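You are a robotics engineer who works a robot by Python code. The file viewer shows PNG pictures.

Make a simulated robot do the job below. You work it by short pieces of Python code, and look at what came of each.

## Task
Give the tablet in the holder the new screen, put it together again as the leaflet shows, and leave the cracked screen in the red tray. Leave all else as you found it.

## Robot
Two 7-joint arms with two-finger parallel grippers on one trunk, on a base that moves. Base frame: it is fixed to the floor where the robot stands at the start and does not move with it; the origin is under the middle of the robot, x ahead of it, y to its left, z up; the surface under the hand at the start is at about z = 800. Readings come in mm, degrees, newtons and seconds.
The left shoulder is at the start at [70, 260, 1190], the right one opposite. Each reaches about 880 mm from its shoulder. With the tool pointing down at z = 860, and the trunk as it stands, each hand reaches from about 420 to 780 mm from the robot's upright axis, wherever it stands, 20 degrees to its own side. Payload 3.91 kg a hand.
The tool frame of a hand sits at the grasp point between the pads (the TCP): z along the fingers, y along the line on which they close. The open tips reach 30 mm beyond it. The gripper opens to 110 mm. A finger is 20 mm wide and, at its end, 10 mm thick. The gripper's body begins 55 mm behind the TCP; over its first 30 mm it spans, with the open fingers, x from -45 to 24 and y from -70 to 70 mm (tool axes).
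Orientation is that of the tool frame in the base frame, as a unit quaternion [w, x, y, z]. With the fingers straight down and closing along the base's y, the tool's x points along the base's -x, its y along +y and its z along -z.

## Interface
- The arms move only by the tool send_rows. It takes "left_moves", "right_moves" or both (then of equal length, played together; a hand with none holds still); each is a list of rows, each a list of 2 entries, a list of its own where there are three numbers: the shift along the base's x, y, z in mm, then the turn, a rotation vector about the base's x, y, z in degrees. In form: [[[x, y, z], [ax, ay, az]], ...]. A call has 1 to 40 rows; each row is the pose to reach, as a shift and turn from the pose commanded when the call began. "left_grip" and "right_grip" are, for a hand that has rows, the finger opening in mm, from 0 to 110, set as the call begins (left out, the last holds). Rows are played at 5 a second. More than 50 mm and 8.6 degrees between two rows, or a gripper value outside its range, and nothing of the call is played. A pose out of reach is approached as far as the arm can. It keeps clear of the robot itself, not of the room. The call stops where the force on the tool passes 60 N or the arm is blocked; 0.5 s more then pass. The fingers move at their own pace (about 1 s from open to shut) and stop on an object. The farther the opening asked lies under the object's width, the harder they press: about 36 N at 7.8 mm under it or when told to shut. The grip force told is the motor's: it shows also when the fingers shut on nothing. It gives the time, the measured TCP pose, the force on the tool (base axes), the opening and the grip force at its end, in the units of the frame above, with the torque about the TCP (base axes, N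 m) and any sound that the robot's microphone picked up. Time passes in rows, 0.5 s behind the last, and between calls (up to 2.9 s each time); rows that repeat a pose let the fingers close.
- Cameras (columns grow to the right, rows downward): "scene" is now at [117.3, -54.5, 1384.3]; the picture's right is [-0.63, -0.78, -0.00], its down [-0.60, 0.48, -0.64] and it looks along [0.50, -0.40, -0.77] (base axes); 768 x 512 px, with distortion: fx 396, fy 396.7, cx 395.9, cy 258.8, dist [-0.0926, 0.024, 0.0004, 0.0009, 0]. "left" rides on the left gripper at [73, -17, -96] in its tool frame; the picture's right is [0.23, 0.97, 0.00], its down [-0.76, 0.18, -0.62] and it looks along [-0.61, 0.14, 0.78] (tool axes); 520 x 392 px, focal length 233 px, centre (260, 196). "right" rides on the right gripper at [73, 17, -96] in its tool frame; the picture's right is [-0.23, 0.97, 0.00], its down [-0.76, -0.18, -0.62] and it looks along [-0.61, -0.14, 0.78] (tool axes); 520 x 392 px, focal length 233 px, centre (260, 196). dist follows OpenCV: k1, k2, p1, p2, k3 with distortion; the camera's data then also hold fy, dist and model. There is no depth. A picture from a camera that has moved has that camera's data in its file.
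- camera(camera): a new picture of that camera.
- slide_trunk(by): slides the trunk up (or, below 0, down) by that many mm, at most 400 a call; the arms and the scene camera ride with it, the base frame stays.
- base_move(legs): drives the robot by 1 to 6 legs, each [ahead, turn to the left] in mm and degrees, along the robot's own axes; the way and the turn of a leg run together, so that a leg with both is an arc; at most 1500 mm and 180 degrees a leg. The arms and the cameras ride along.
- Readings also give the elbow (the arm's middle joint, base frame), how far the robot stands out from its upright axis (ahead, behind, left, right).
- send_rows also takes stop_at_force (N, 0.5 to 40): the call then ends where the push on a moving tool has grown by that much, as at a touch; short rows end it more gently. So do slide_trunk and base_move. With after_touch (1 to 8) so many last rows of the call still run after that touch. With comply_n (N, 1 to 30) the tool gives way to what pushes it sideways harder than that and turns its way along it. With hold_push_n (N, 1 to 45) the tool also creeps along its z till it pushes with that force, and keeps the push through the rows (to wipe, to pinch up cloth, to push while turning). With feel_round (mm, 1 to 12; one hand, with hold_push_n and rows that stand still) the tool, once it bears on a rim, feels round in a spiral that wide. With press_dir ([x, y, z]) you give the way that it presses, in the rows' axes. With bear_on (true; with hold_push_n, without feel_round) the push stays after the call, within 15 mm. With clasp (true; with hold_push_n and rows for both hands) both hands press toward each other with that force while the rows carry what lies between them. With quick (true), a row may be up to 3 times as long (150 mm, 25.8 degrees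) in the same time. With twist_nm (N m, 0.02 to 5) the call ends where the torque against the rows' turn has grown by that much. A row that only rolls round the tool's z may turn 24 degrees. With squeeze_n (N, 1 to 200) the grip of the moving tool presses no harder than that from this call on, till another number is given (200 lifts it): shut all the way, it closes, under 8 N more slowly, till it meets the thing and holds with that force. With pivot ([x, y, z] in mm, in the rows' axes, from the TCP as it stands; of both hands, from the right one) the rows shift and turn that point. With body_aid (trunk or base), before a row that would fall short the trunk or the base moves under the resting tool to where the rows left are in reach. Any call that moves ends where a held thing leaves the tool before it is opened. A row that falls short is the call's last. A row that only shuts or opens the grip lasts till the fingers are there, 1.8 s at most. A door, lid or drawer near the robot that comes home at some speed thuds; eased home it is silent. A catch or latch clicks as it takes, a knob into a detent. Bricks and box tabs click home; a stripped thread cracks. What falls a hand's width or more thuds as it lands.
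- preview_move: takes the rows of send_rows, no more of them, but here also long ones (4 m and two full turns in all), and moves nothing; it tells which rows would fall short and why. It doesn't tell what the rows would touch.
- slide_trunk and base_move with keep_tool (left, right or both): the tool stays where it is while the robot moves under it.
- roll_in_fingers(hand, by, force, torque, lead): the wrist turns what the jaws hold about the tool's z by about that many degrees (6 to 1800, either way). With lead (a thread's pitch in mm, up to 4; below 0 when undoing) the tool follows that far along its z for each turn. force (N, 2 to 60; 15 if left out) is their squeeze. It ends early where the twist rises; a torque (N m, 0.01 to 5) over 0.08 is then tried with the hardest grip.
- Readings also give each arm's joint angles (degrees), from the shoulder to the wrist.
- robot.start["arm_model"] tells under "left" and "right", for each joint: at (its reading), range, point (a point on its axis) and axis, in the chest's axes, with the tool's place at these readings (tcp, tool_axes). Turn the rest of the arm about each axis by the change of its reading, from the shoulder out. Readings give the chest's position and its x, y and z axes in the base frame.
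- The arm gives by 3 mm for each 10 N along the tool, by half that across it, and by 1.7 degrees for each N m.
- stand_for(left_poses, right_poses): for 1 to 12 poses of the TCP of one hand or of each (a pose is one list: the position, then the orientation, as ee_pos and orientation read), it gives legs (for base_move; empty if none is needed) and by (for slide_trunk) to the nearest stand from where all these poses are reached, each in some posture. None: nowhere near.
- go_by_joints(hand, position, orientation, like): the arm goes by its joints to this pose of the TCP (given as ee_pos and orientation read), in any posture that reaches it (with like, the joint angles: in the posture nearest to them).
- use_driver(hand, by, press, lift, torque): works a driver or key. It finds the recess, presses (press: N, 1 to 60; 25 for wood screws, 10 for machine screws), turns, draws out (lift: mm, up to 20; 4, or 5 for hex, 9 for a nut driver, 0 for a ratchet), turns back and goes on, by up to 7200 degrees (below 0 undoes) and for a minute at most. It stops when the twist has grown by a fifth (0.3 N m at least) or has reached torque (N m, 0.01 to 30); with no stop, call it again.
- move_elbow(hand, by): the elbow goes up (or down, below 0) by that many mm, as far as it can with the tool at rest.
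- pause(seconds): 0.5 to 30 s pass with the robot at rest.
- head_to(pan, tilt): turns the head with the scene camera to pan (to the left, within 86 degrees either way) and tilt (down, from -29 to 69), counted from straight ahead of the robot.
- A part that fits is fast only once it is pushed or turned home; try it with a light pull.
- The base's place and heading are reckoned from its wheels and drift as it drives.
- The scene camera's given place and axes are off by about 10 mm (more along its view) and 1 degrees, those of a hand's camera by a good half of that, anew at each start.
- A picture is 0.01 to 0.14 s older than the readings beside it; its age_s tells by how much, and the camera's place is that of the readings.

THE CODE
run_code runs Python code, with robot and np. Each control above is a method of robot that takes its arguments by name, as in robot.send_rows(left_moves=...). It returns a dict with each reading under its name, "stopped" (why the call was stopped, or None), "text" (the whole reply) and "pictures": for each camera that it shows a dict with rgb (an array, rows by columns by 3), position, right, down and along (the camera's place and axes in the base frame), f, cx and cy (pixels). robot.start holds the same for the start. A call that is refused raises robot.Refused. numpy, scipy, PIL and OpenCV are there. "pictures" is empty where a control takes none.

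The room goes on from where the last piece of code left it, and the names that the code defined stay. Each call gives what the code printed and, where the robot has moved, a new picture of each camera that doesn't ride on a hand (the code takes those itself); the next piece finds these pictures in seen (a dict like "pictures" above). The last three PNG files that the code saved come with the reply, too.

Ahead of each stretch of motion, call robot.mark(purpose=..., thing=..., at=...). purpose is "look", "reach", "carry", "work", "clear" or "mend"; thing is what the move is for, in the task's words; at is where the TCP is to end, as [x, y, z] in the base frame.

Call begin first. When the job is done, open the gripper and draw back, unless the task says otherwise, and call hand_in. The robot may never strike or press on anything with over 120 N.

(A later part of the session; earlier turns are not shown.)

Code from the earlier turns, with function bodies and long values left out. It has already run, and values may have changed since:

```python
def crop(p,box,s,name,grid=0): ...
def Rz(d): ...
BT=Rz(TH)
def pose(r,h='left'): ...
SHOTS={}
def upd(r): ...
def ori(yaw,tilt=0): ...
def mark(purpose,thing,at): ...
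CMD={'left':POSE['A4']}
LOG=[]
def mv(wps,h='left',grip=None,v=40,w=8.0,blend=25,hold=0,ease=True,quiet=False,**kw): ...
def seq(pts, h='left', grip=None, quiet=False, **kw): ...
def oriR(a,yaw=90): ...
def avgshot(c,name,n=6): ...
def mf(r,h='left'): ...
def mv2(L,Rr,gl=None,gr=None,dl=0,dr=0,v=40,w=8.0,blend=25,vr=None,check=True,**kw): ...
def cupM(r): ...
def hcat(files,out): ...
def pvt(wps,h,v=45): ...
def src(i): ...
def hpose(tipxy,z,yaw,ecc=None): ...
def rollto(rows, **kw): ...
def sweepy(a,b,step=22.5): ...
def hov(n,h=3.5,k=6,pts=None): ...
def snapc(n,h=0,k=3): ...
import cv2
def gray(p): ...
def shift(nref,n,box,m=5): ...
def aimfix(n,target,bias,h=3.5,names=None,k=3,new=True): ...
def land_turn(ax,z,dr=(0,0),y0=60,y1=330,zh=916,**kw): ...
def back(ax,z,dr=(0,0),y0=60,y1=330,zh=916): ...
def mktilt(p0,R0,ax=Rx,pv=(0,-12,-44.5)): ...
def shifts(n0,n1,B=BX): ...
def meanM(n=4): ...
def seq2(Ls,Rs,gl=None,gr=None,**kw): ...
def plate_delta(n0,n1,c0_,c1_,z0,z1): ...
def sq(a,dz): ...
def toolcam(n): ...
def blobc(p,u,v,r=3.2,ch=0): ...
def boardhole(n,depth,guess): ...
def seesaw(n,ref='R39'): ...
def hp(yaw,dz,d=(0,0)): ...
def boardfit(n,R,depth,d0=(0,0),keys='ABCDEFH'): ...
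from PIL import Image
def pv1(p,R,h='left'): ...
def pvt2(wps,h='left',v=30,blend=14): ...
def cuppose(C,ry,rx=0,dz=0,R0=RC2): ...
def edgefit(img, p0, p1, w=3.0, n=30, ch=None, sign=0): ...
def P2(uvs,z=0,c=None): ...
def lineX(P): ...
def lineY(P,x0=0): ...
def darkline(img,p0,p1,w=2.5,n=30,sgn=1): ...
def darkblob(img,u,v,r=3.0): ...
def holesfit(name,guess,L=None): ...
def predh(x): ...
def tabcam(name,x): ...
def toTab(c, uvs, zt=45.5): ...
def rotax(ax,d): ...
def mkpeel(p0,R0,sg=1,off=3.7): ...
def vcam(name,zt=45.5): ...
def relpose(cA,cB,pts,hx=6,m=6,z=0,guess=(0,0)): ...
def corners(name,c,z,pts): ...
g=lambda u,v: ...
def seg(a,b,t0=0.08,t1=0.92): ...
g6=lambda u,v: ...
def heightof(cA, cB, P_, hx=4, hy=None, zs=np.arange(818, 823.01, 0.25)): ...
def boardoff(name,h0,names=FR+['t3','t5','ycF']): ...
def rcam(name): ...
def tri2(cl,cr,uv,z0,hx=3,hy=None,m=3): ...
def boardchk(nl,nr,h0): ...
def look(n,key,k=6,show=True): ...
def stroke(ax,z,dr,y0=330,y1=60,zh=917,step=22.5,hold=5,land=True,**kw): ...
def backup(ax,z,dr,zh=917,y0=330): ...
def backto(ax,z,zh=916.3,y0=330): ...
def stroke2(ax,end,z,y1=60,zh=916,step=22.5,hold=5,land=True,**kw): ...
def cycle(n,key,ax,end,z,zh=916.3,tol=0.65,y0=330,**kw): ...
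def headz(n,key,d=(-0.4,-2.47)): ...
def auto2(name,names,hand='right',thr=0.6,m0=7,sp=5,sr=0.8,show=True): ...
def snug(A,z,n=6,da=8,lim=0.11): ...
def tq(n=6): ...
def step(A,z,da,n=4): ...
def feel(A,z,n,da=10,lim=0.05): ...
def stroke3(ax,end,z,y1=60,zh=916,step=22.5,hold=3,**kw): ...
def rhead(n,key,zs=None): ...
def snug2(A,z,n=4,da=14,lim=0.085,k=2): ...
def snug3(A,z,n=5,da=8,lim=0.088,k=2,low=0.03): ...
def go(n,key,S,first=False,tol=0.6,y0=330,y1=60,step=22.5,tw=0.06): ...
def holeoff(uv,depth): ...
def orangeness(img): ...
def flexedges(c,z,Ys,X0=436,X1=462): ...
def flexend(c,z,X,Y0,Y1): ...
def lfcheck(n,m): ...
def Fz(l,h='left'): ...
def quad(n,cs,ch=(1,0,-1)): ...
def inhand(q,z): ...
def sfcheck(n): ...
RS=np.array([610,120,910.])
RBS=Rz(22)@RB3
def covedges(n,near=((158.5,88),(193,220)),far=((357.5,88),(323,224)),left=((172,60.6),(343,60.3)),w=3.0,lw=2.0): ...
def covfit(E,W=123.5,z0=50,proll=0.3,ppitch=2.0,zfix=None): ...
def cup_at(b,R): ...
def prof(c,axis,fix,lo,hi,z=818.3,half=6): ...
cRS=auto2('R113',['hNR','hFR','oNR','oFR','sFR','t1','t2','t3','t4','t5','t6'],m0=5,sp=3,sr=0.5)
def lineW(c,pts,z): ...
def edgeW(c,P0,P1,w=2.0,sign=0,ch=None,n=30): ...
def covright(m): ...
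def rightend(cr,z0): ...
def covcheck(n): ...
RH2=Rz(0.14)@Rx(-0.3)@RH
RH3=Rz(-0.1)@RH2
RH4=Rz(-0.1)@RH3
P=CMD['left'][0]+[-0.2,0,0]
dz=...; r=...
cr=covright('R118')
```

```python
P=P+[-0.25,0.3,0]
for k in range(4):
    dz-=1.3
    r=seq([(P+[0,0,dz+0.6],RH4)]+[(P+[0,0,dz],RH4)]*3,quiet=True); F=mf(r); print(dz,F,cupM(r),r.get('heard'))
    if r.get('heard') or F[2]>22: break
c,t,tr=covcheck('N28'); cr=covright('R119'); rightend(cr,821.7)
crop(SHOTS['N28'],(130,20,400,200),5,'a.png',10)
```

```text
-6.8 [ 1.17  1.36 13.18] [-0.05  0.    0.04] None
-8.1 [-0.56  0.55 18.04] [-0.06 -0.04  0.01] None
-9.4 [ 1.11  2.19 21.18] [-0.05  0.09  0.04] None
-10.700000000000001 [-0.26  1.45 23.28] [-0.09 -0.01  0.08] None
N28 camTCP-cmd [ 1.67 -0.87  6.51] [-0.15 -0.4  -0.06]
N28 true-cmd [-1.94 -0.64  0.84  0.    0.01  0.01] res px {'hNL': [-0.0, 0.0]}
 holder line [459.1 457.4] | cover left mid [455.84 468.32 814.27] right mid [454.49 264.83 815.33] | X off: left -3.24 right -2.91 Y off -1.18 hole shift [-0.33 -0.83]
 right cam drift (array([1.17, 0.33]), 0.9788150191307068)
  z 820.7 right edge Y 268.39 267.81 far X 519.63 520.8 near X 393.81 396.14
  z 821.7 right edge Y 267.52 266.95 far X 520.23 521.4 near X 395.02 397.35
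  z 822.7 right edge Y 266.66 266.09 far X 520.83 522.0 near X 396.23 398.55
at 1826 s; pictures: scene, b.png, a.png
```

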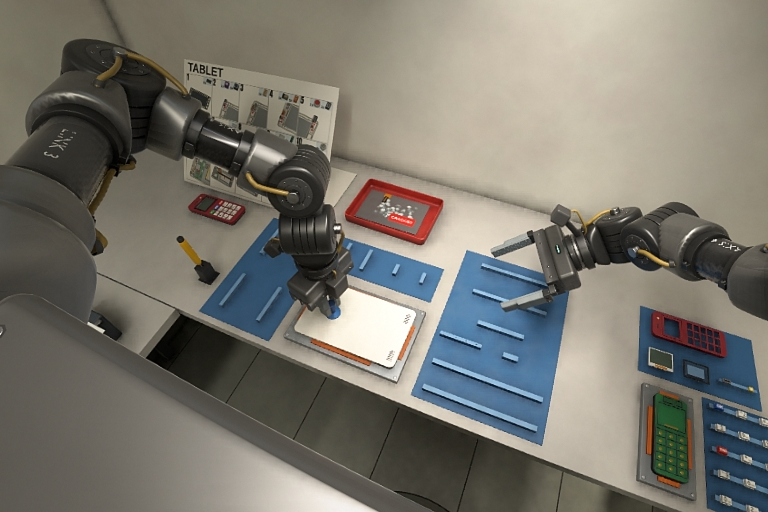

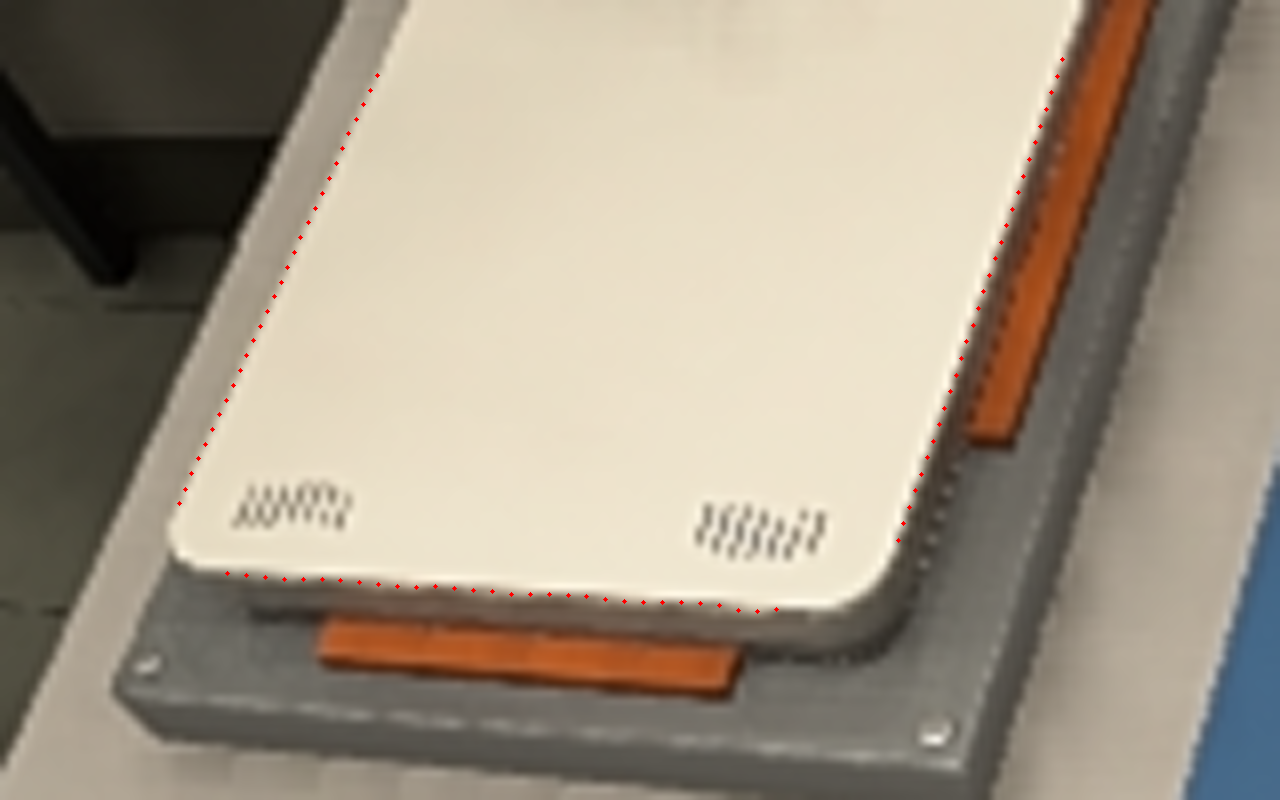

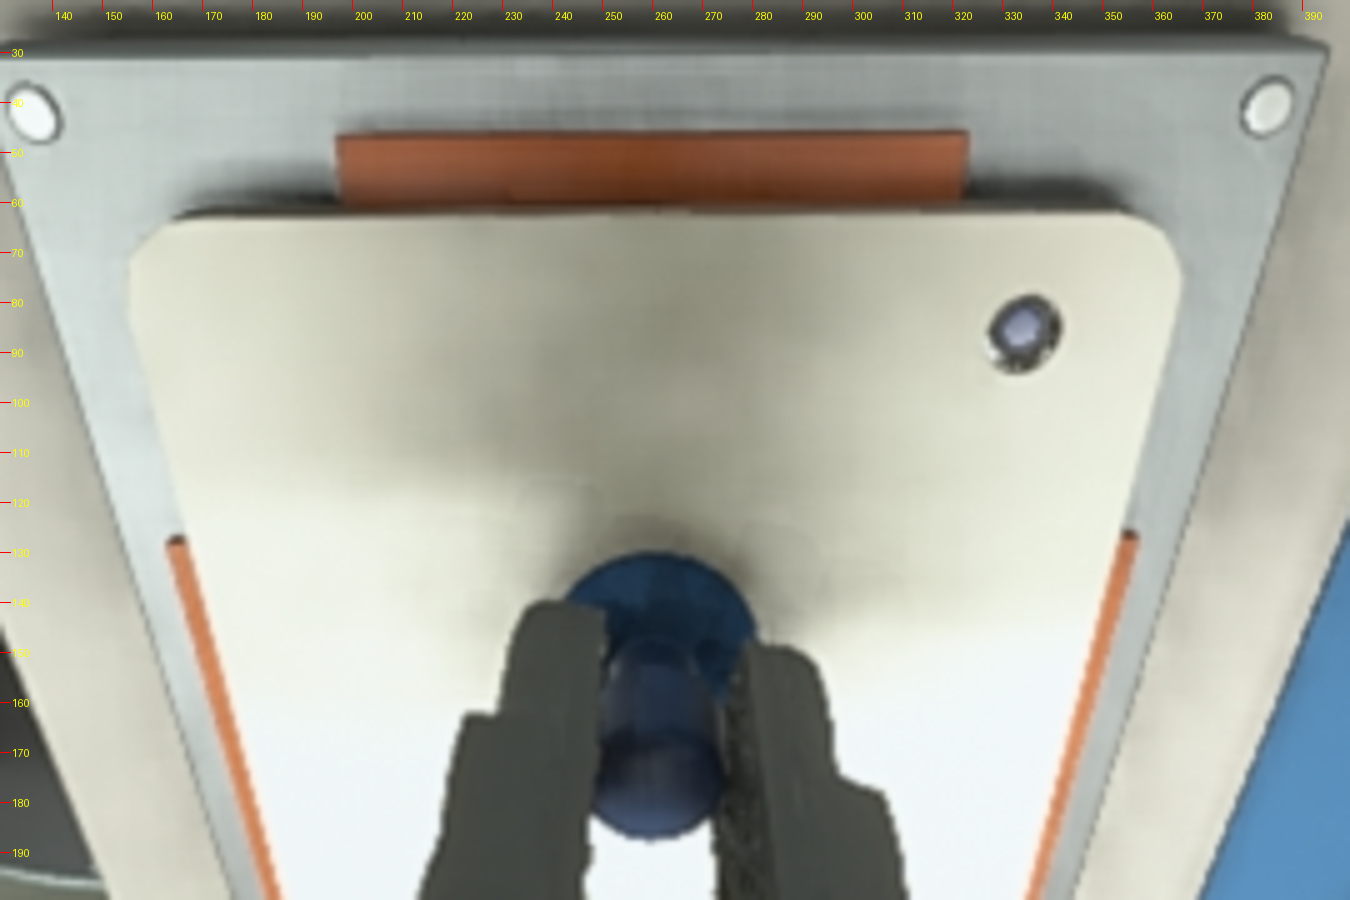

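```python
for cm,l in LOG[-60:]:
    if l.get('heard'): print(l['clock'],l['heard'],BT.T@np.array(l['left_ft_force']),l['left_mean force'])
RPs=Rz(-0.35)@oriR(48,270); off=RPs@np.array([-9.55,0,29.8]); print(off)
PR=np.array([457.8,322,823.2])-off; print(PR)
WR=[((540,190,905),Rz(10)@RPs),(PR+[6,-14,28],RPs),(PR+[0,0,14],RPs),(PR+[0,0,6],RPs)]
print(pvt(WR+[(PR+[0,0,-8],RPs)],'right'))
PLh=P+[0,0,-5.8]
mark('reach','back cover',PR)
r=mv2([(PLh,RH4)],WR,gr=0,v=1.5,vr=28,blend=8)
r=upd(robot.pause(seconds=0.5)); print(mf(r),mf(r,'right'),r.get('heard'))
p=avgshot('right','R120',8); Image.fromarray(p['rgb']).resize((1300,980),Image.LANCZOS).save('a.png')
```

```text
1786.1 snap [0.27 0.86 3.3 ] [1.51, 0.13, 3.2]
1797.5 snap [-0.27 -0.35  1.2 ] [0.03, -0.01, 1.72]
[  0.1   15.76 -27.04]
[457.7  306.24 850.24]
every row is in reach
t=1828.5 left T=[459.17 417.83 867.1 ] yaw=257.0 z=[0.007, -0.014, -1.0] F=[1.59 0.8  9.6 ] M=[0.0, -0.09, 0.04] w=16.4 gf=35.9 q=[84.6, 43.9, -121.2, 112.3, -57.4, -16.3, 54.1] stop=None
   left joints allow a turn about the tool's z of: [230.0, -120.0]
   right joints allow a turn about the tool's z of: [250.0, -80.0]
t=1828.5 right T=[456.78 305.31 856.3 ] yaw=269.9 z=[0.001, 0.745, -0.667] F=[0.31 0.55 0.  ] M=[-0.01, -0.02, 0.0] w=0.0 gf=26.8 q=[67.1, -3.7, -114.4, 77.7, -15.8, -4.3, -109.7] stop=None
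   left joints allow a turn about the tool's z of: [230.0, -120.0]
   right joints allow a turn about the tool's z of: [250.0, -80.0]
[1.05 0.96 9.84] [-0.   -0.06  0.24] None
at 1829 s; pictures: scene, a.png
```

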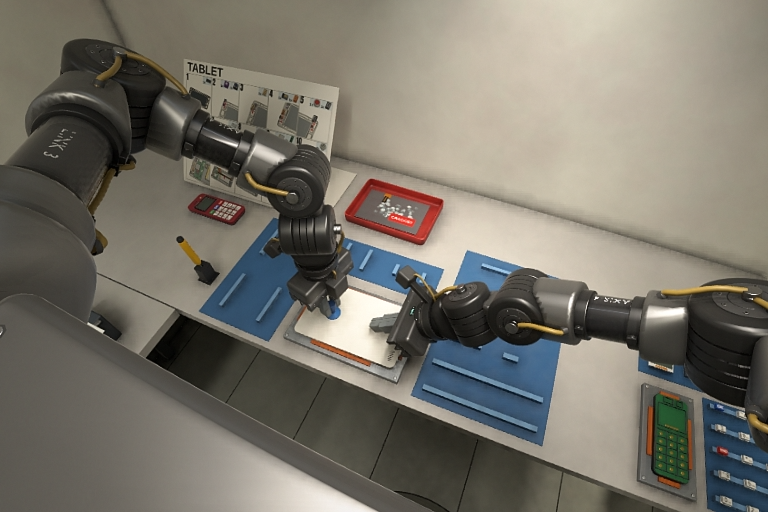

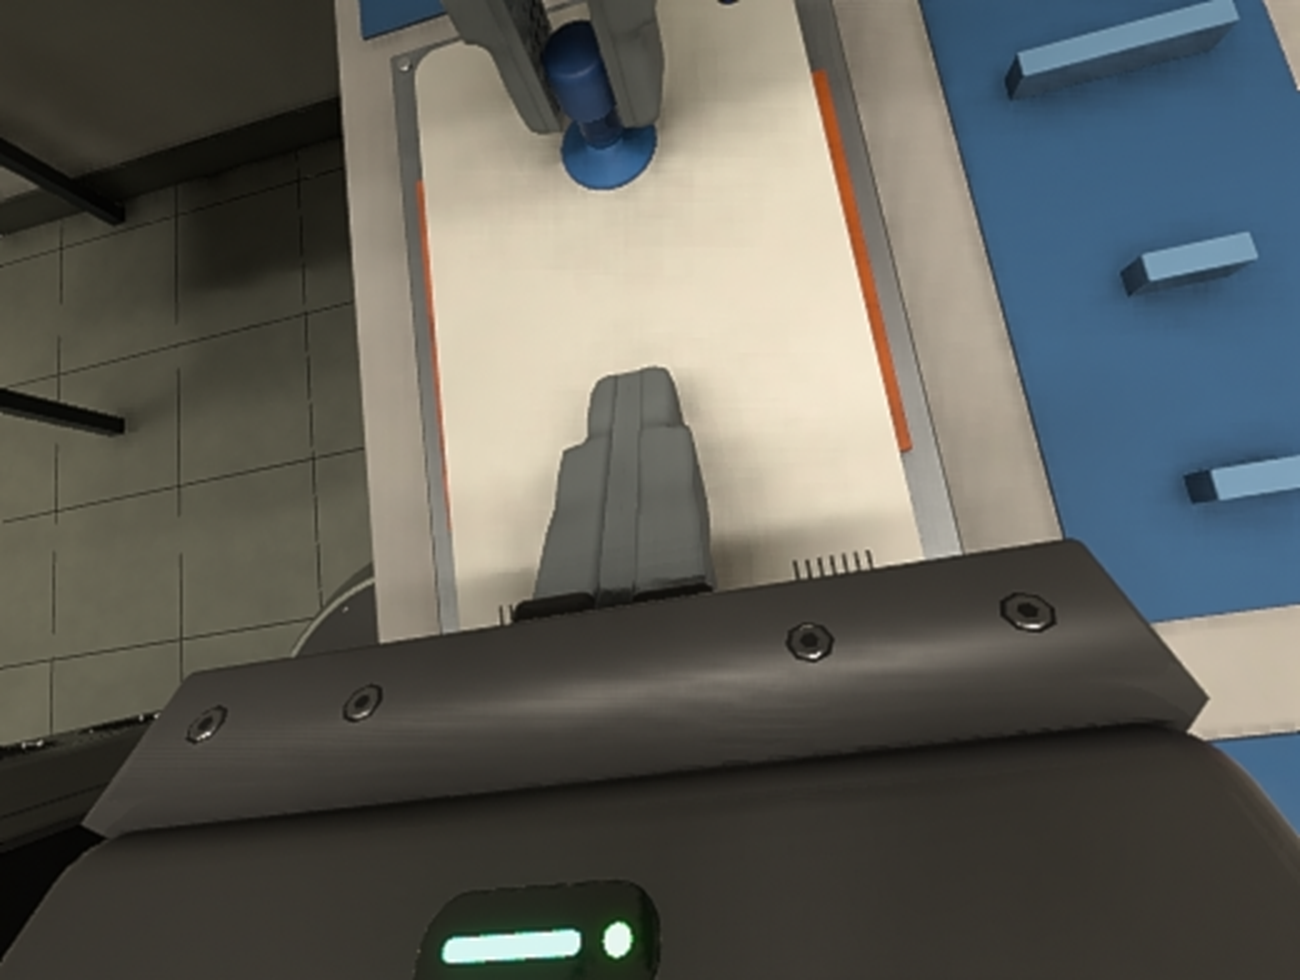

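```python
mark('work','back cover',PR+[0,0,-5])
for k,z in enumerate((-1.5,-3.2,-4.8,-6.4)):
    pre=[(PR+[0,0,3],RPs),(PR+[0,0,0.8],RPs)] if k==0 else []
    r=seq(pre+[(PR+[0,0,z+0.8],RPs)]+[(PR+[0,0,z],RPs)]*3,'right',quiet=True); Fr=mf(r,'right'); print(z,'right',Fr,'left',mf(r),cupM(r),r.get('heard'),pose(r,'right')[0])
    if r.get('heard') or Fr[2]>15: break
p=avgshot('left','N29',8); shifts('N28','N29',{'hole':(325,77,345,97),'hFL':(372,30,395,52),'hNL':(126,32,148,52)})
crop(p,(130,20,400,240),5,'a.png',10)
```

```text
-1.5 right [ 0.01 -0.2   4.05] left [ 1.36  1.1  11.08] [-0.   -0.02  0.05] snap [455.74 305.73 850.2 ]
N29 camTCP-cmd [ 2.24 -0.34  2.7 ] [ 0.  -0.6  0. ]
  hole           [0.2 0.2] 0.97
  hFL            [-0.2 -0.5] 0.98
  hNL            [ 0.5 -0.3] 0.96
at 1830 s; pictures: scene, a.png
```

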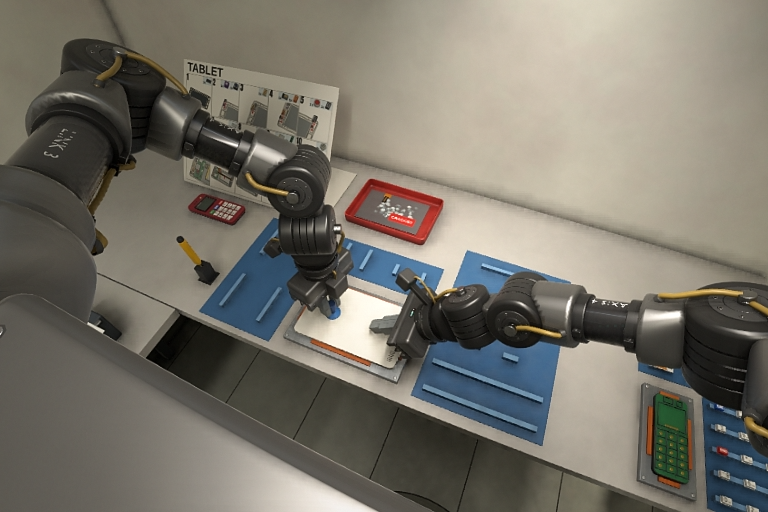

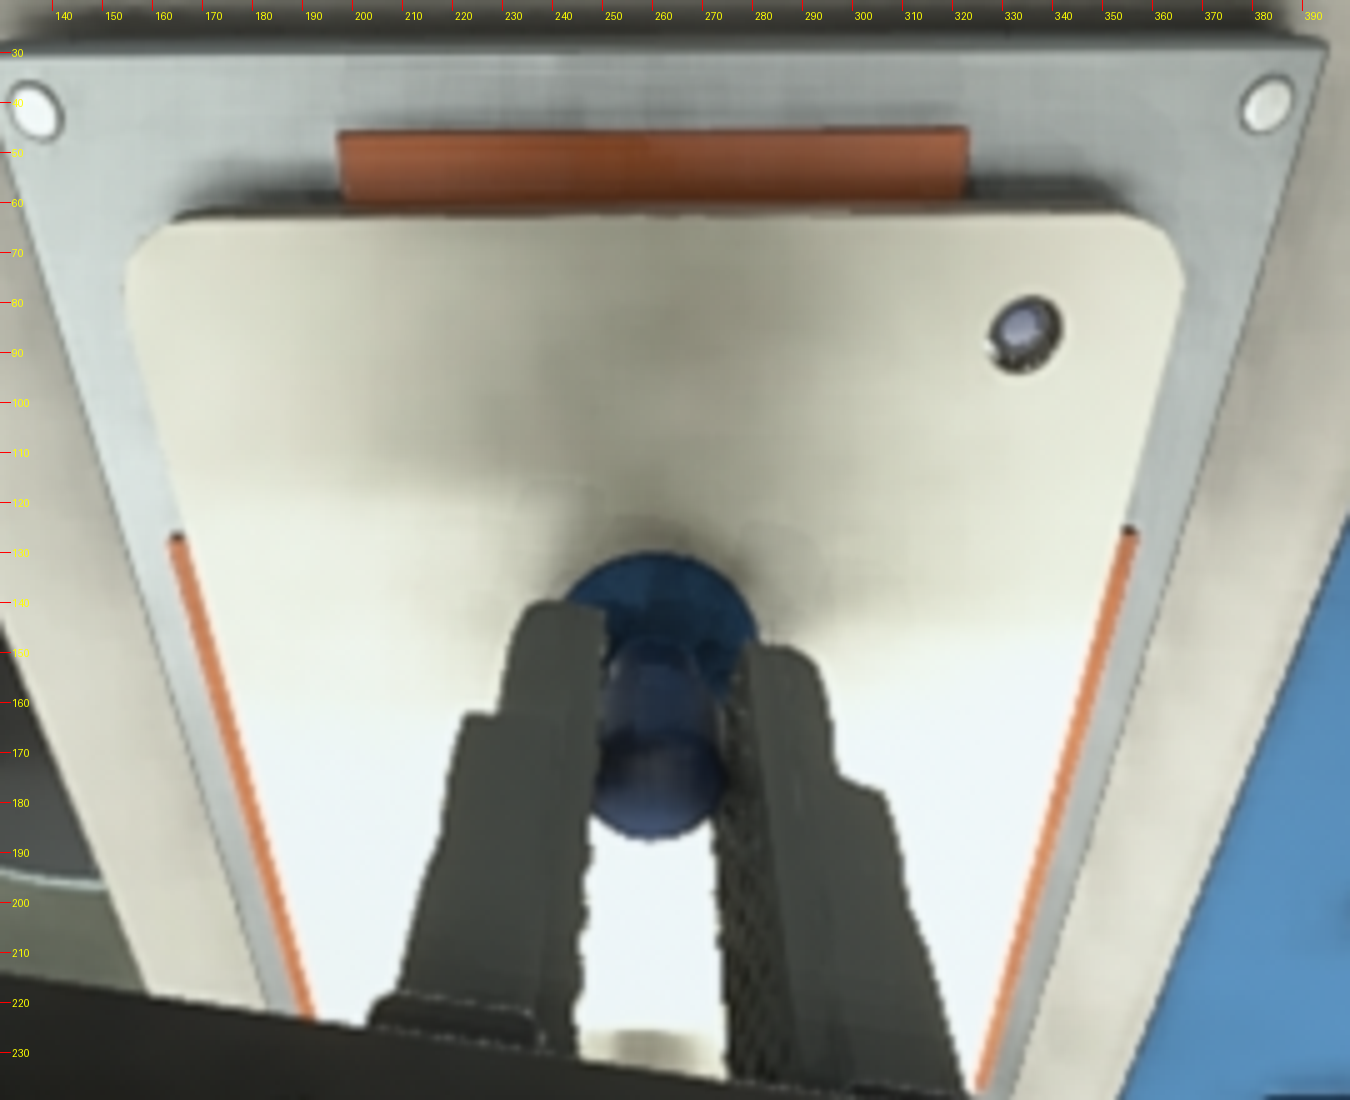

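```python
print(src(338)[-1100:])
pk=CMD['left'][0]+[-0.3,0,1.3]
tp=mkpeel(pk,RH4,1,off=10)
print(pvt2([tp(0),tp(8),tp(16),tp(16,14)]))
mark('work','suction cup',tp(16)[0])
r=seq([tp(t) for t in (1.5,4,7,10,13,16,16,16)],quiet=True); print(mf(r),cupM(r),mf(r,'right'),r.get('heard'))
p=avgshot('right','R121',6); crop(p,(150,0,380,240),4,'a.png',20)
```

```text
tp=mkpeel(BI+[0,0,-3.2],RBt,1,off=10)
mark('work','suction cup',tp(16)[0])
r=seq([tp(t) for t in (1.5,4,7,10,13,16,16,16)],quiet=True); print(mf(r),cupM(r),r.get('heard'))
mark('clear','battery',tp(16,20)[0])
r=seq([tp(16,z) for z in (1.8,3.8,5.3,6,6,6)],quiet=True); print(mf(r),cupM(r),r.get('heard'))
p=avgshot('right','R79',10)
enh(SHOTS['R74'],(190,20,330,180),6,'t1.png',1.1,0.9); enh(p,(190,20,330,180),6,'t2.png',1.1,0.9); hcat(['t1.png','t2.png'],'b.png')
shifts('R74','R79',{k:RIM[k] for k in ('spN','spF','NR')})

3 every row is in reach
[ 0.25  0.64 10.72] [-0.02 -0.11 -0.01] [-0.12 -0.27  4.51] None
at 1832 s; pictures: scene, a.png
```

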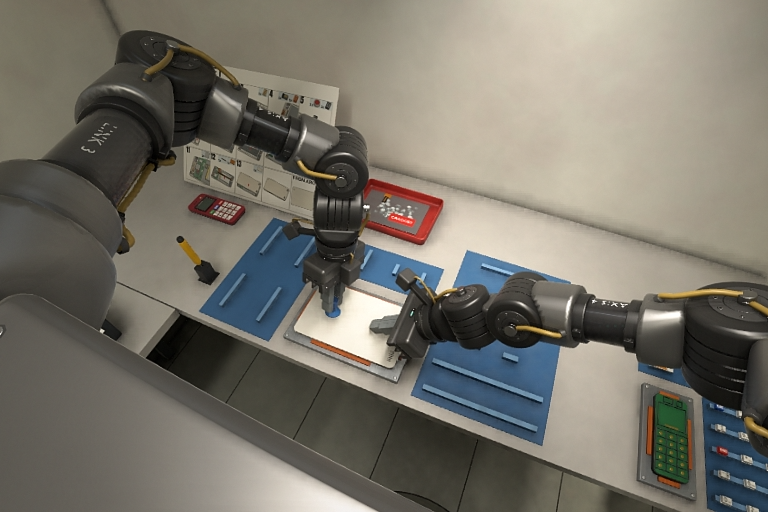

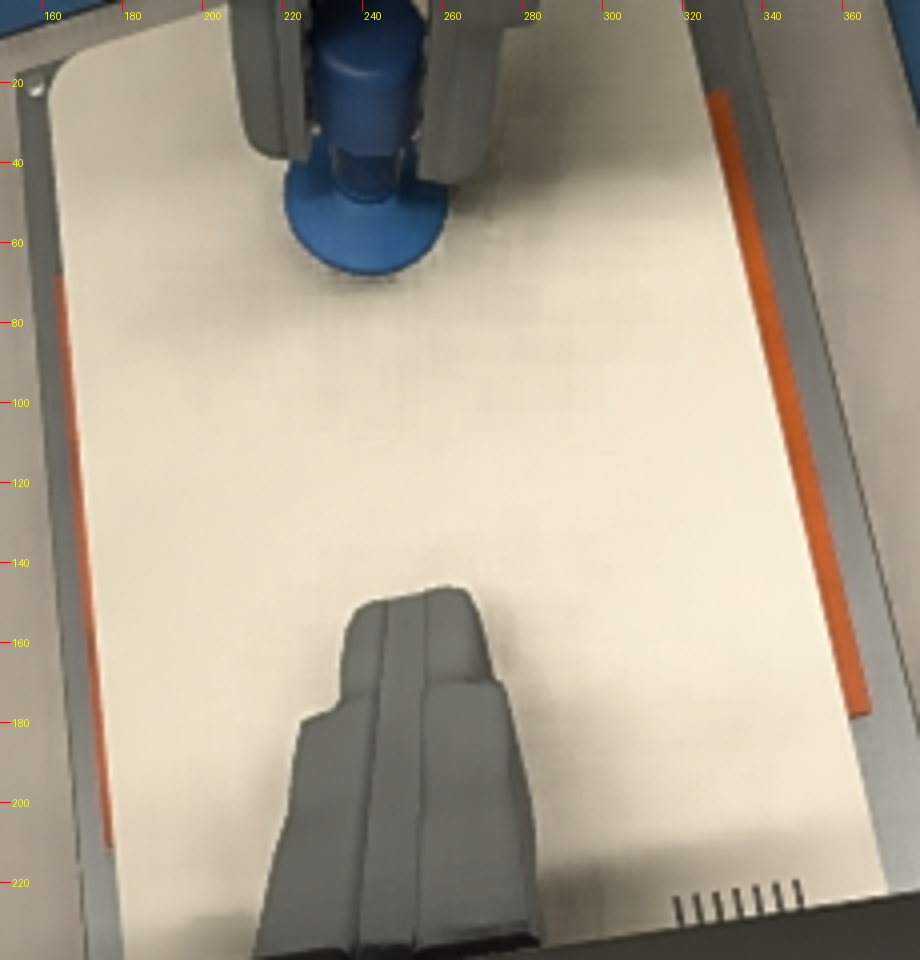

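```python
mark('clear','back cover',tp(16,20)[0])
r=seq([tp(16,z) for z in (2,4.2,6,7,7,7)],quiet=True); print(mf(r),cupM(r),mf(r,'right'),r.get('heard'))
p=avgshot('right','R122',6); crop(p,(150,0,380,240),3,'t1.png',20); crop(SHOTS['R121'],(150,0,380,240),3,'t2.png',20); hcat(['t1.png','t2.png'],'a.png')
shifts('R121','R122',{'corner':(153,10,180,40),'stopF':(320,12,345,40),'slots':(315,212,355,228)})
Image.fromarray(SHOTS['C5']['rgb']).resize((1040,784),Image.LANCZOS).save('b.png')
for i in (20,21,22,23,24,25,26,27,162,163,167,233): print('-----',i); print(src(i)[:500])
```

```text
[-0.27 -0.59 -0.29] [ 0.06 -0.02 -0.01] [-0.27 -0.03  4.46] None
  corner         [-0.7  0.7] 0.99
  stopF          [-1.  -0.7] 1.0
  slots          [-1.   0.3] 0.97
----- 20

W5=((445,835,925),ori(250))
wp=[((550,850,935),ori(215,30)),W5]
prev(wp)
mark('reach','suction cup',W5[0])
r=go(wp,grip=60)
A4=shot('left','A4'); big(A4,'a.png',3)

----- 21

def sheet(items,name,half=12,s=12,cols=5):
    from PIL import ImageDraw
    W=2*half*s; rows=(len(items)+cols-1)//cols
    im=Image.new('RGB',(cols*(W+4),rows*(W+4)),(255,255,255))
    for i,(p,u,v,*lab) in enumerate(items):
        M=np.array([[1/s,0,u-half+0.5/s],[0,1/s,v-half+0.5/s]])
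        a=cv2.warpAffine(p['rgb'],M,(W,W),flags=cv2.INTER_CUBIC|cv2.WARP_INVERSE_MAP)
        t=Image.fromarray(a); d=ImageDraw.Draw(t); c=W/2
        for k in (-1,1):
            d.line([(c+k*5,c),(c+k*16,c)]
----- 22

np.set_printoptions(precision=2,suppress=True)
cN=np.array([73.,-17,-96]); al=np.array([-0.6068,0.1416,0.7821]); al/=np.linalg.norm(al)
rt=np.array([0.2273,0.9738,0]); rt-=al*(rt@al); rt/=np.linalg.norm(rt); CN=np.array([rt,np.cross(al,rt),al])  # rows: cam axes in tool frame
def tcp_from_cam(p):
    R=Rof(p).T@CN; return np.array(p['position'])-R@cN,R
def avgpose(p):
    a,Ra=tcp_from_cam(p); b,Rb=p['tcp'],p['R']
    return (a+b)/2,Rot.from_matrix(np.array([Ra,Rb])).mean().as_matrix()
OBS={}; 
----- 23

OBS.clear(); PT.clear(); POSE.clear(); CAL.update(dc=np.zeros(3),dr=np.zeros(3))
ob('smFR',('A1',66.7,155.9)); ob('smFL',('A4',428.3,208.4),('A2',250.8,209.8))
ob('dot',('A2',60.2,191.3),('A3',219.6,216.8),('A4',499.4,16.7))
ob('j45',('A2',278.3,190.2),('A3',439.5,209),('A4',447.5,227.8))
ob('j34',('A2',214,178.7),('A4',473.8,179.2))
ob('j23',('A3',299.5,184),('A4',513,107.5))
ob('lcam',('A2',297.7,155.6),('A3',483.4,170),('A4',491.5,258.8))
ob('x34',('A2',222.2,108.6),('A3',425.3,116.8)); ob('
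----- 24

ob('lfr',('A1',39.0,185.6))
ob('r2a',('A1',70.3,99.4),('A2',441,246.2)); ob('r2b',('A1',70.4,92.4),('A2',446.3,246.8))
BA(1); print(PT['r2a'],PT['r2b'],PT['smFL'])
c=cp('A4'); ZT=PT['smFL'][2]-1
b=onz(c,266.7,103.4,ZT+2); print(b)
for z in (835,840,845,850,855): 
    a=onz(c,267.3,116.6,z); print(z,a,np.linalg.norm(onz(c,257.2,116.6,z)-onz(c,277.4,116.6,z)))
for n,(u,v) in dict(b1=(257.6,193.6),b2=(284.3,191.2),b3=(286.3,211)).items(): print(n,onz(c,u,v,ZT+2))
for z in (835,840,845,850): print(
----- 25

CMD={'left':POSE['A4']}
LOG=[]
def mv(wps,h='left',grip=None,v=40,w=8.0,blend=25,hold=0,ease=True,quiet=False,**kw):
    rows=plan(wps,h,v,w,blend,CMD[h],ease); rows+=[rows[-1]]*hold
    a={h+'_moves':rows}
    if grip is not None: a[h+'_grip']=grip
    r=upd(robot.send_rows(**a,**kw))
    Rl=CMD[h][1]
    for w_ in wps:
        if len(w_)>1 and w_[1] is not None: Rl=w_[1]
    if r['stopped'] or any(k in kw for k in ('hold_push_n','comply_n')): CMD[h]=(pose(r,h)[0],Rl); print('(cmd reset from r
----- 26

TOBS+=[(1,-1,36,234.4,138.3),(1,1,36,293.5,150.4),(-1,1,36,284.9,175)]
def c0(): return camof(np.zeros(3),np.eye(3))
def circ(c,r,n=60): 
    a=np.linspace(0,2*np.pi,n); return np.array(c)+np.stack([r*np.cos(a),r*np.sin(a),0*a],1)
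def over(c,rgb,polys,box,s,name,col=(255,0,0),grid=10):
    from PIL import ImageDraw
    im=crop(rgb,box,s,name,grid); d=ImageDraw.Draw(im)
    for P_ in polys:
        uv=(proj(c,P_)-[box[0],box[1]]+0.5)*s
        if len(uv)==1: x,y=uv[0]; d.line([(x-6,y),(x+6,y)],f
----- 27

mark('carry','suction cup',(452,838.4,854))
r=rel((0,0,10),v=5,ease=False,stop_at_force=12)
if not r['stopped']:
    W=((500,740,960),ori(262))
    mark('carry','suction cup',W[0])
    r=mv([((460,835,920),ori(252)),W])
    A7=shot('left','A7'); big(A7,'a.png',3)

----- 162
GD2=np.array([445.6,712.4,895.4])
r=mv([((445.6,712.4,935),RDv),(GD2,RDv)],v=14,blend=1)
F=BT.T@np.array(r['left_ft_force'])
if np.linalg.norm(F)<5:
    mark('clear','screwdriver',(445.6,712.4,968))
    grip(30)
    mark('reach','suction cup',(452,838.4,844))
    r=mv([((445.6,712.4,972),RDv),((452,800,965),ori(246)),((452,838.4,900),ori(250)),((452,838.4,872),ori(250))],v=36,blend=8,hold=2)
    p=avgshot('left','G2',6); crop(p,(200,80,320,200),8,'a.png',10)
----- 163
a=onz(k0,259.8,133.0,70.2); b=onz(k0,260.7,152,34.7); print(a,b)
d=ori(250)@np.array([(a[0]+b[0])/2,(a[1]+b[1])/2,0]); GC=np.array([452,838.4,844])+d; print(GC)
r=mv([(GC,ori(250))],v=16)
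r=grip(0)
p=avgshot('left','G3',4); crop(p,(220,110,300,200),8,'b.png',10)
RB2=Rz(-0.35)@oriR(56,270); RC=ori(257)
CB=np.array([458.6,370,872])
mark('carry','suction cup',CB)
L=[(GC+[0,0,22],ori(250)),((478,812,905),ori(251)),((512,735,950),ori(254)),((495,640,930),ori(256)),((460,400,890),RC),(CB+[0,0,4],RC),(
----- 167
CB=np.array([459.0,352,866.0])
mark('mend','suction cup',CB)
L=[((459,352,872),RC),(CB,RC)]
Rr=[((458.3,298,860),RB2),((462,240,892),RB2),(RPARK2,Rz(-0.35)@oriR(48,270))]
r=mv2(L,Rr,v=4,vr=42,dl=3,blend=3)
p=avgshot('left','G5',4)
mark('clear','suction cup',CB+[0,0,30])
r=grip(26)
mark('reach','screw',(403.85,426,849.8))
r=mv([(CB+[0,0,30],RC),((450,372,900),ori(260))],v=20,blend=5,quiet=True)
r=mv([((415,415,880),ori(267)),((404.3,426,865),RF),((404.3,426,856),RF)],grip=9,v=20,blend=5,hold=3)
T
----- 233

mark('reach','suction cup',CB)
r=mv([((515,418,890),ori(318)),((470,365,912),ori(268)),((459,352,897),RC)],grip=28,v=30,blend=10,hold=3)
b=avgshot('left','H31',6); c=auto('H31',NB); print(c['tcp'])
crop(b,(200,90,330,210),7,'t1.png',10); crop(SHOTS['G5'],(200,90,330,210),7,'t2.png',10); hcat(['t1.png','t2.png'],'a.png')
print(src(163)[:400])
at 1833 s; pictures: scene, a.png, b.png
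```

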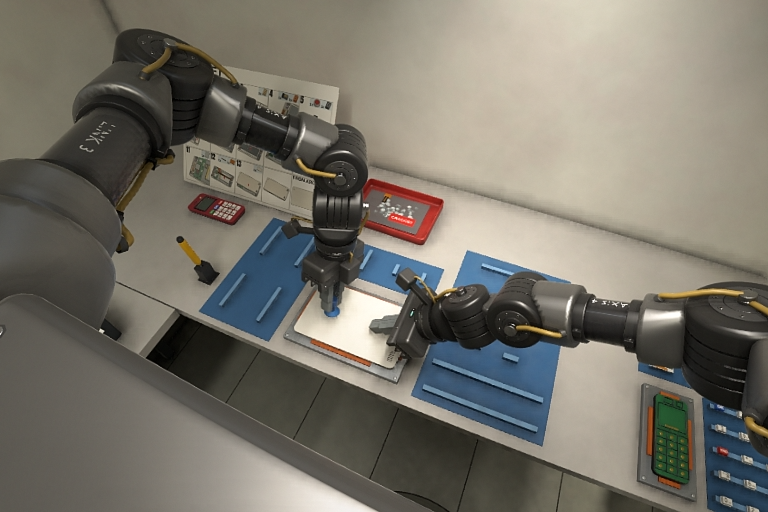

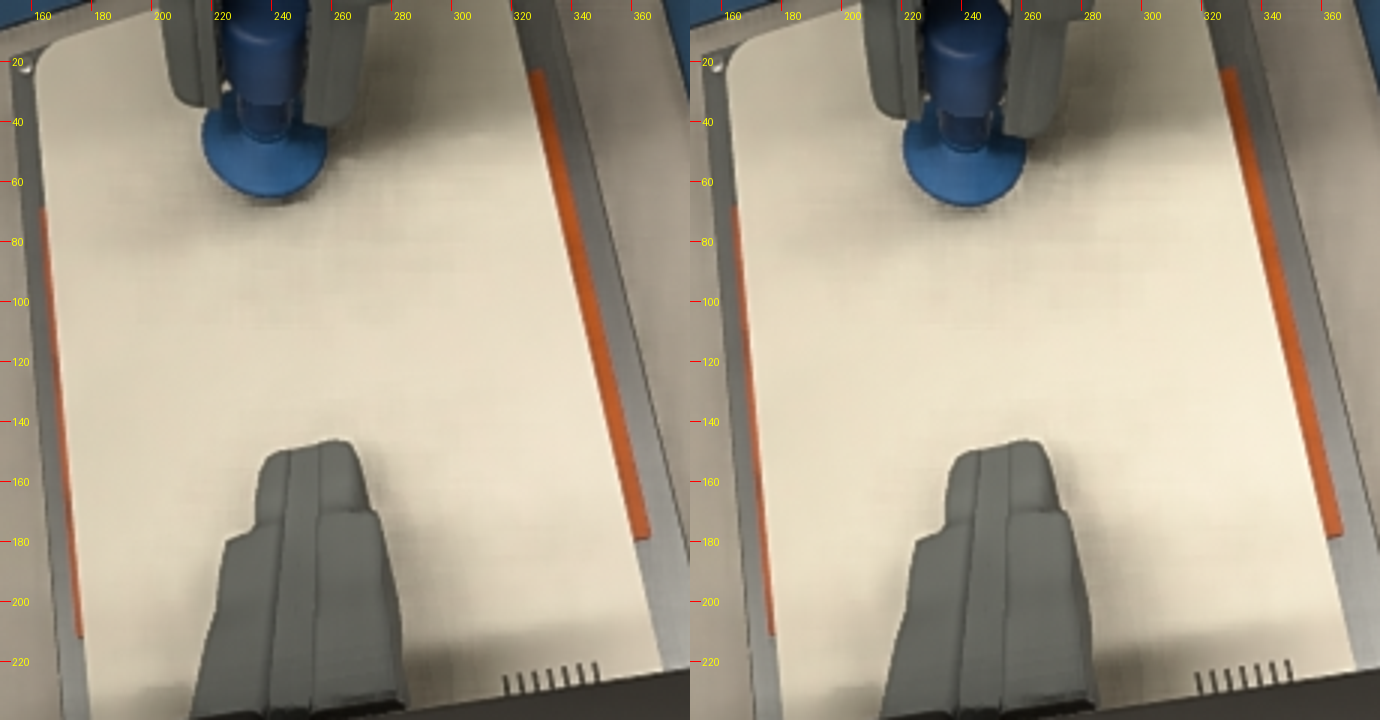

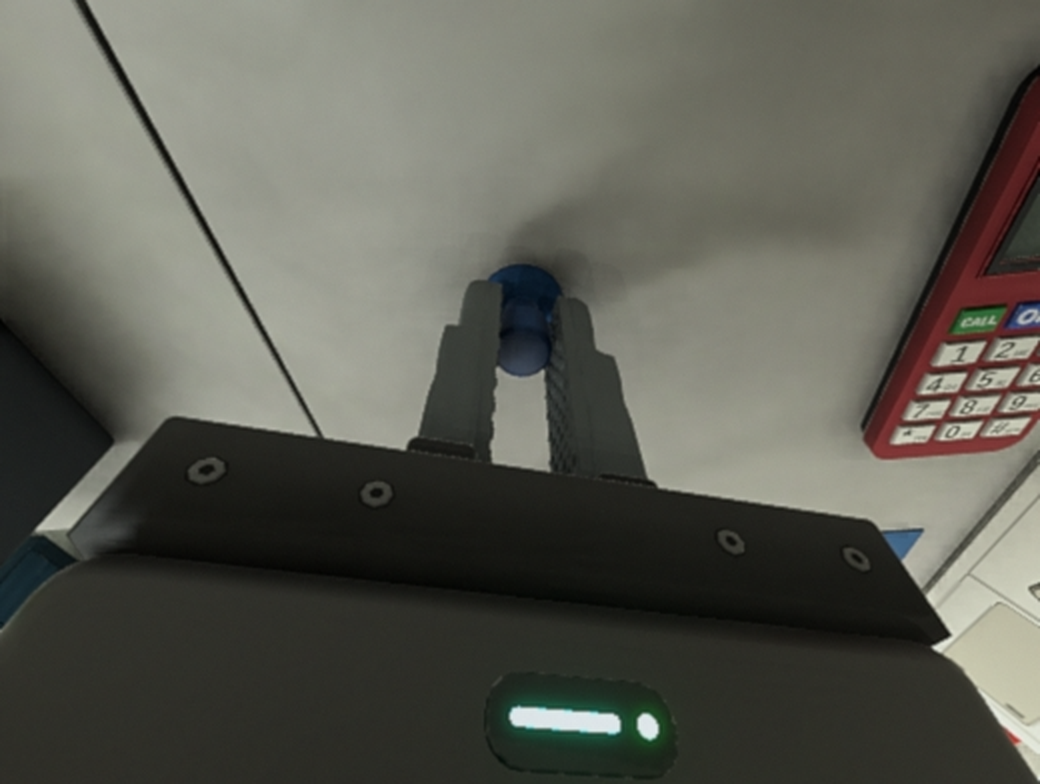

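```python
CH=np.array([451.7,838.5,846.3])
mark('carry','suction cup',CH)
L=[tp(16,16),((478,450,895),rotax(RH4[:,0],11)@RH4),((497,640,932),ori(256)),((513,735,950),ori(254)),((477,815,905),ori(251)),(CH+[0,0,22],ori(250)),(CH+[0,0,6],ori(250))]
WR=[(PR+[0,0,10],RPs),(PR+[10,-22,32],RPs),((545,190,905),Rz(11)@RPs),(RS,RBS)]
r=mv2(L,WR,v=38,vr=26,blend=10,gr=110); print(r.get('heard'))
r=seq([(CH+[0,0,z],ori(250)) for z in (3.5,1.6,0.5,0,0,0)],quiet=True); print(mf(r),r.get('heard'))
p=avgshot('left','N30',6); crop(p,(0,0,520,260),2,'t1.png'); crop(SHOTS['C5'],(0,0,520,260),2,'t2.png'); hcat(['t1.png','t2.png'],'a.png')
p=avgshot('right','R123',16); crop(p,(110,0,330,140),6,'b.png',10)
```

```text
t=1836.7 left T=[452.47 837.98 850.2 ] yaw=249.9 z=[-0.001, 0.002, -1.0] F=[-1.   0.1  0.9] M=[0.02, 0.03, 0.0] w=16.4 gf=35.9 q=[77.3, 66.7, -124.9, 51.8, -47.8, 22.1, -22.5] stop=None
   left joints allow a turn about the tool's z of: [160.0, -220.0]
   right joints allow a turn about the tool's z of: [340.0, -80.0]
t=1836.7 right T=[610.27 120.15 910.2 ] yaw=291.9 z=[-0.311, 0.771, -0.556] F=[ 0.29 -0.06  0.8 ] M=[-0.03, -0.0, 0.01] w=109.9 gf=0.1 q=[75.9, 4.1, -121.8, 44.4, -15.8, 59.3, -129.9] stop=None
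   left joints allow a turn about the tool's z of: [160.0, -220.0]
   right joints allow a turn about the tool's z of: [340.0, -80.0]
None
[-0.39  0.19 -0.55] None
N30 camTCP-cmd [ 1.5  -0.77 -2.3 ] [ 0.17  0.11 -0.19]
at 1838 s; pictures: scene, b.png
```

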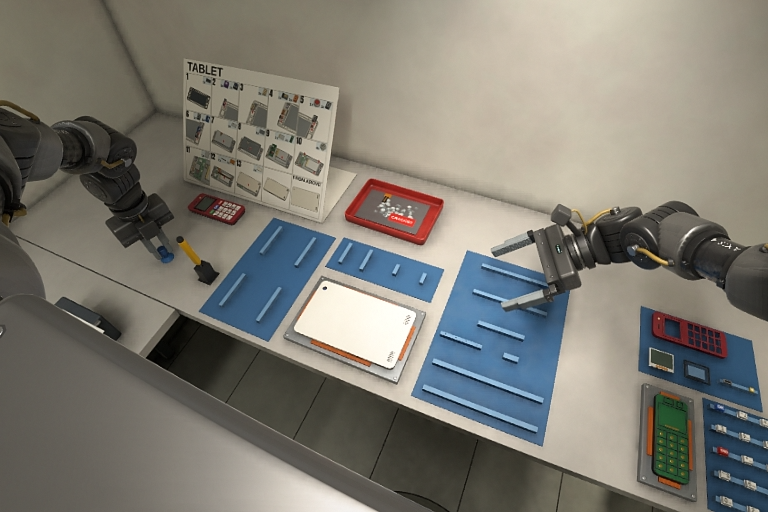

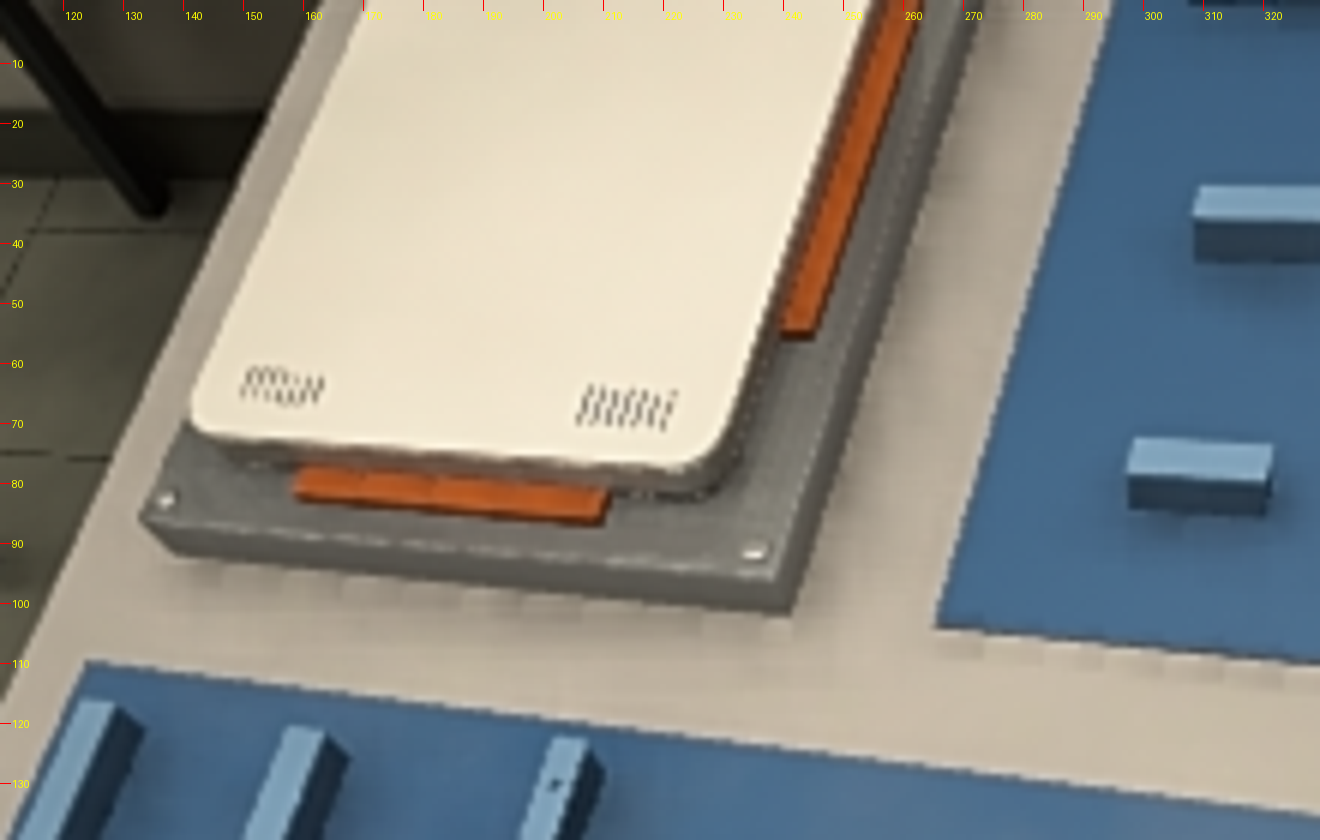

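```python
r=seq([(CH+[0,0,z],ori(250)) for z in (-0.6,-1.1,-1.1,-1.1)],quiet=True); print(mf(r),r.get('heard'))
C1_=CH+[0,0,-1.1]
mark('clear','suction cup',(470,835,950))
r=seq([(C1_+[0,0,z],ori(250)) for z in (0,0,0,3,12,26,42)],grip=40,quiet=True); print(r.get('heard'))
r=mv([((453,838,915),ori(250)),((472,835,960),ori(250))],grip=70,v=24,blend=8,hold=1)
p=avgshot('left','N31',6); Image.fromarray(p['rgb']).resize((1040,784),Image.LANCZOS).save('c.png')
cr=auto2('R123',['hNR','hFR','oFR','sFR'],m0=4,sp=1.5,sr=0.3,thr=0.5)
d=shift('R113','R123',(215,82,275,112),m=3)[0]; d2=shift('R113','R123',(128,76,165,95),m=3)[0]; print(d,d2)
dd=(d+d2)/2
cr=dict(cRS); cr['rgb']=cv2.warpAffine(SHOTS['R123']['rgb'],np.array([[1,0,-dd[0]],[0,1,-dd[1]]]),(520,392),flags=cv2.INTER_CUBIC)
rightend(cr,821.7)
s=avgshot('scene','S26',8); crop(s,(140,160,470,400),4,'a.png')
```

```text
[0.15 0.07 0.06] None
None
t=1842.6 left T=[472.36 836.97 960.  ] yaw=249.9 z=[-0.001, 0.002, -1.0] F=[-0.33  0.37 -0.3 ] M=[-0.02, 0.05, -0.02] w=70.4 gf=0.0 q=[96.3, 70.5, -123.7, 56.2, -67.5, 16.6, -29.3] stop=None
   left joints allow a turn about the tool's z of: [150.0, -210.0]
   meas-cmd [0.36 1.97 0.  ] [ 0.14  0.08 -0.13]
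N31 camTCP-cmd [ 0.68  1.63 -3.03] [ 0.2   0.15 -0.13]
R123 true-cmd [-0.39 -1.12  0.27  0.22  0.06  0.3 ] res px {'hNR': [0.0, -0.0], 'hFR': [0.3, 0.5], 'oFR': [-0.4, -0.4]}
[0.   0.83] [0.5  0.33]
  z 820.7 right edge Y 267.54 266.82 far X 518.98 519.96 near X 394.14 395.48
  z 821.7 right edge Y 266.68 265.96 far X 519.59 520.56 near X 395.35 396.69
  z 822.7 right edge Y 265.81 265.1 far X 520.19 521.16 near X 396.56 397.89
at 1843 s; pictures: scene, c.png, b.png, a.png
```

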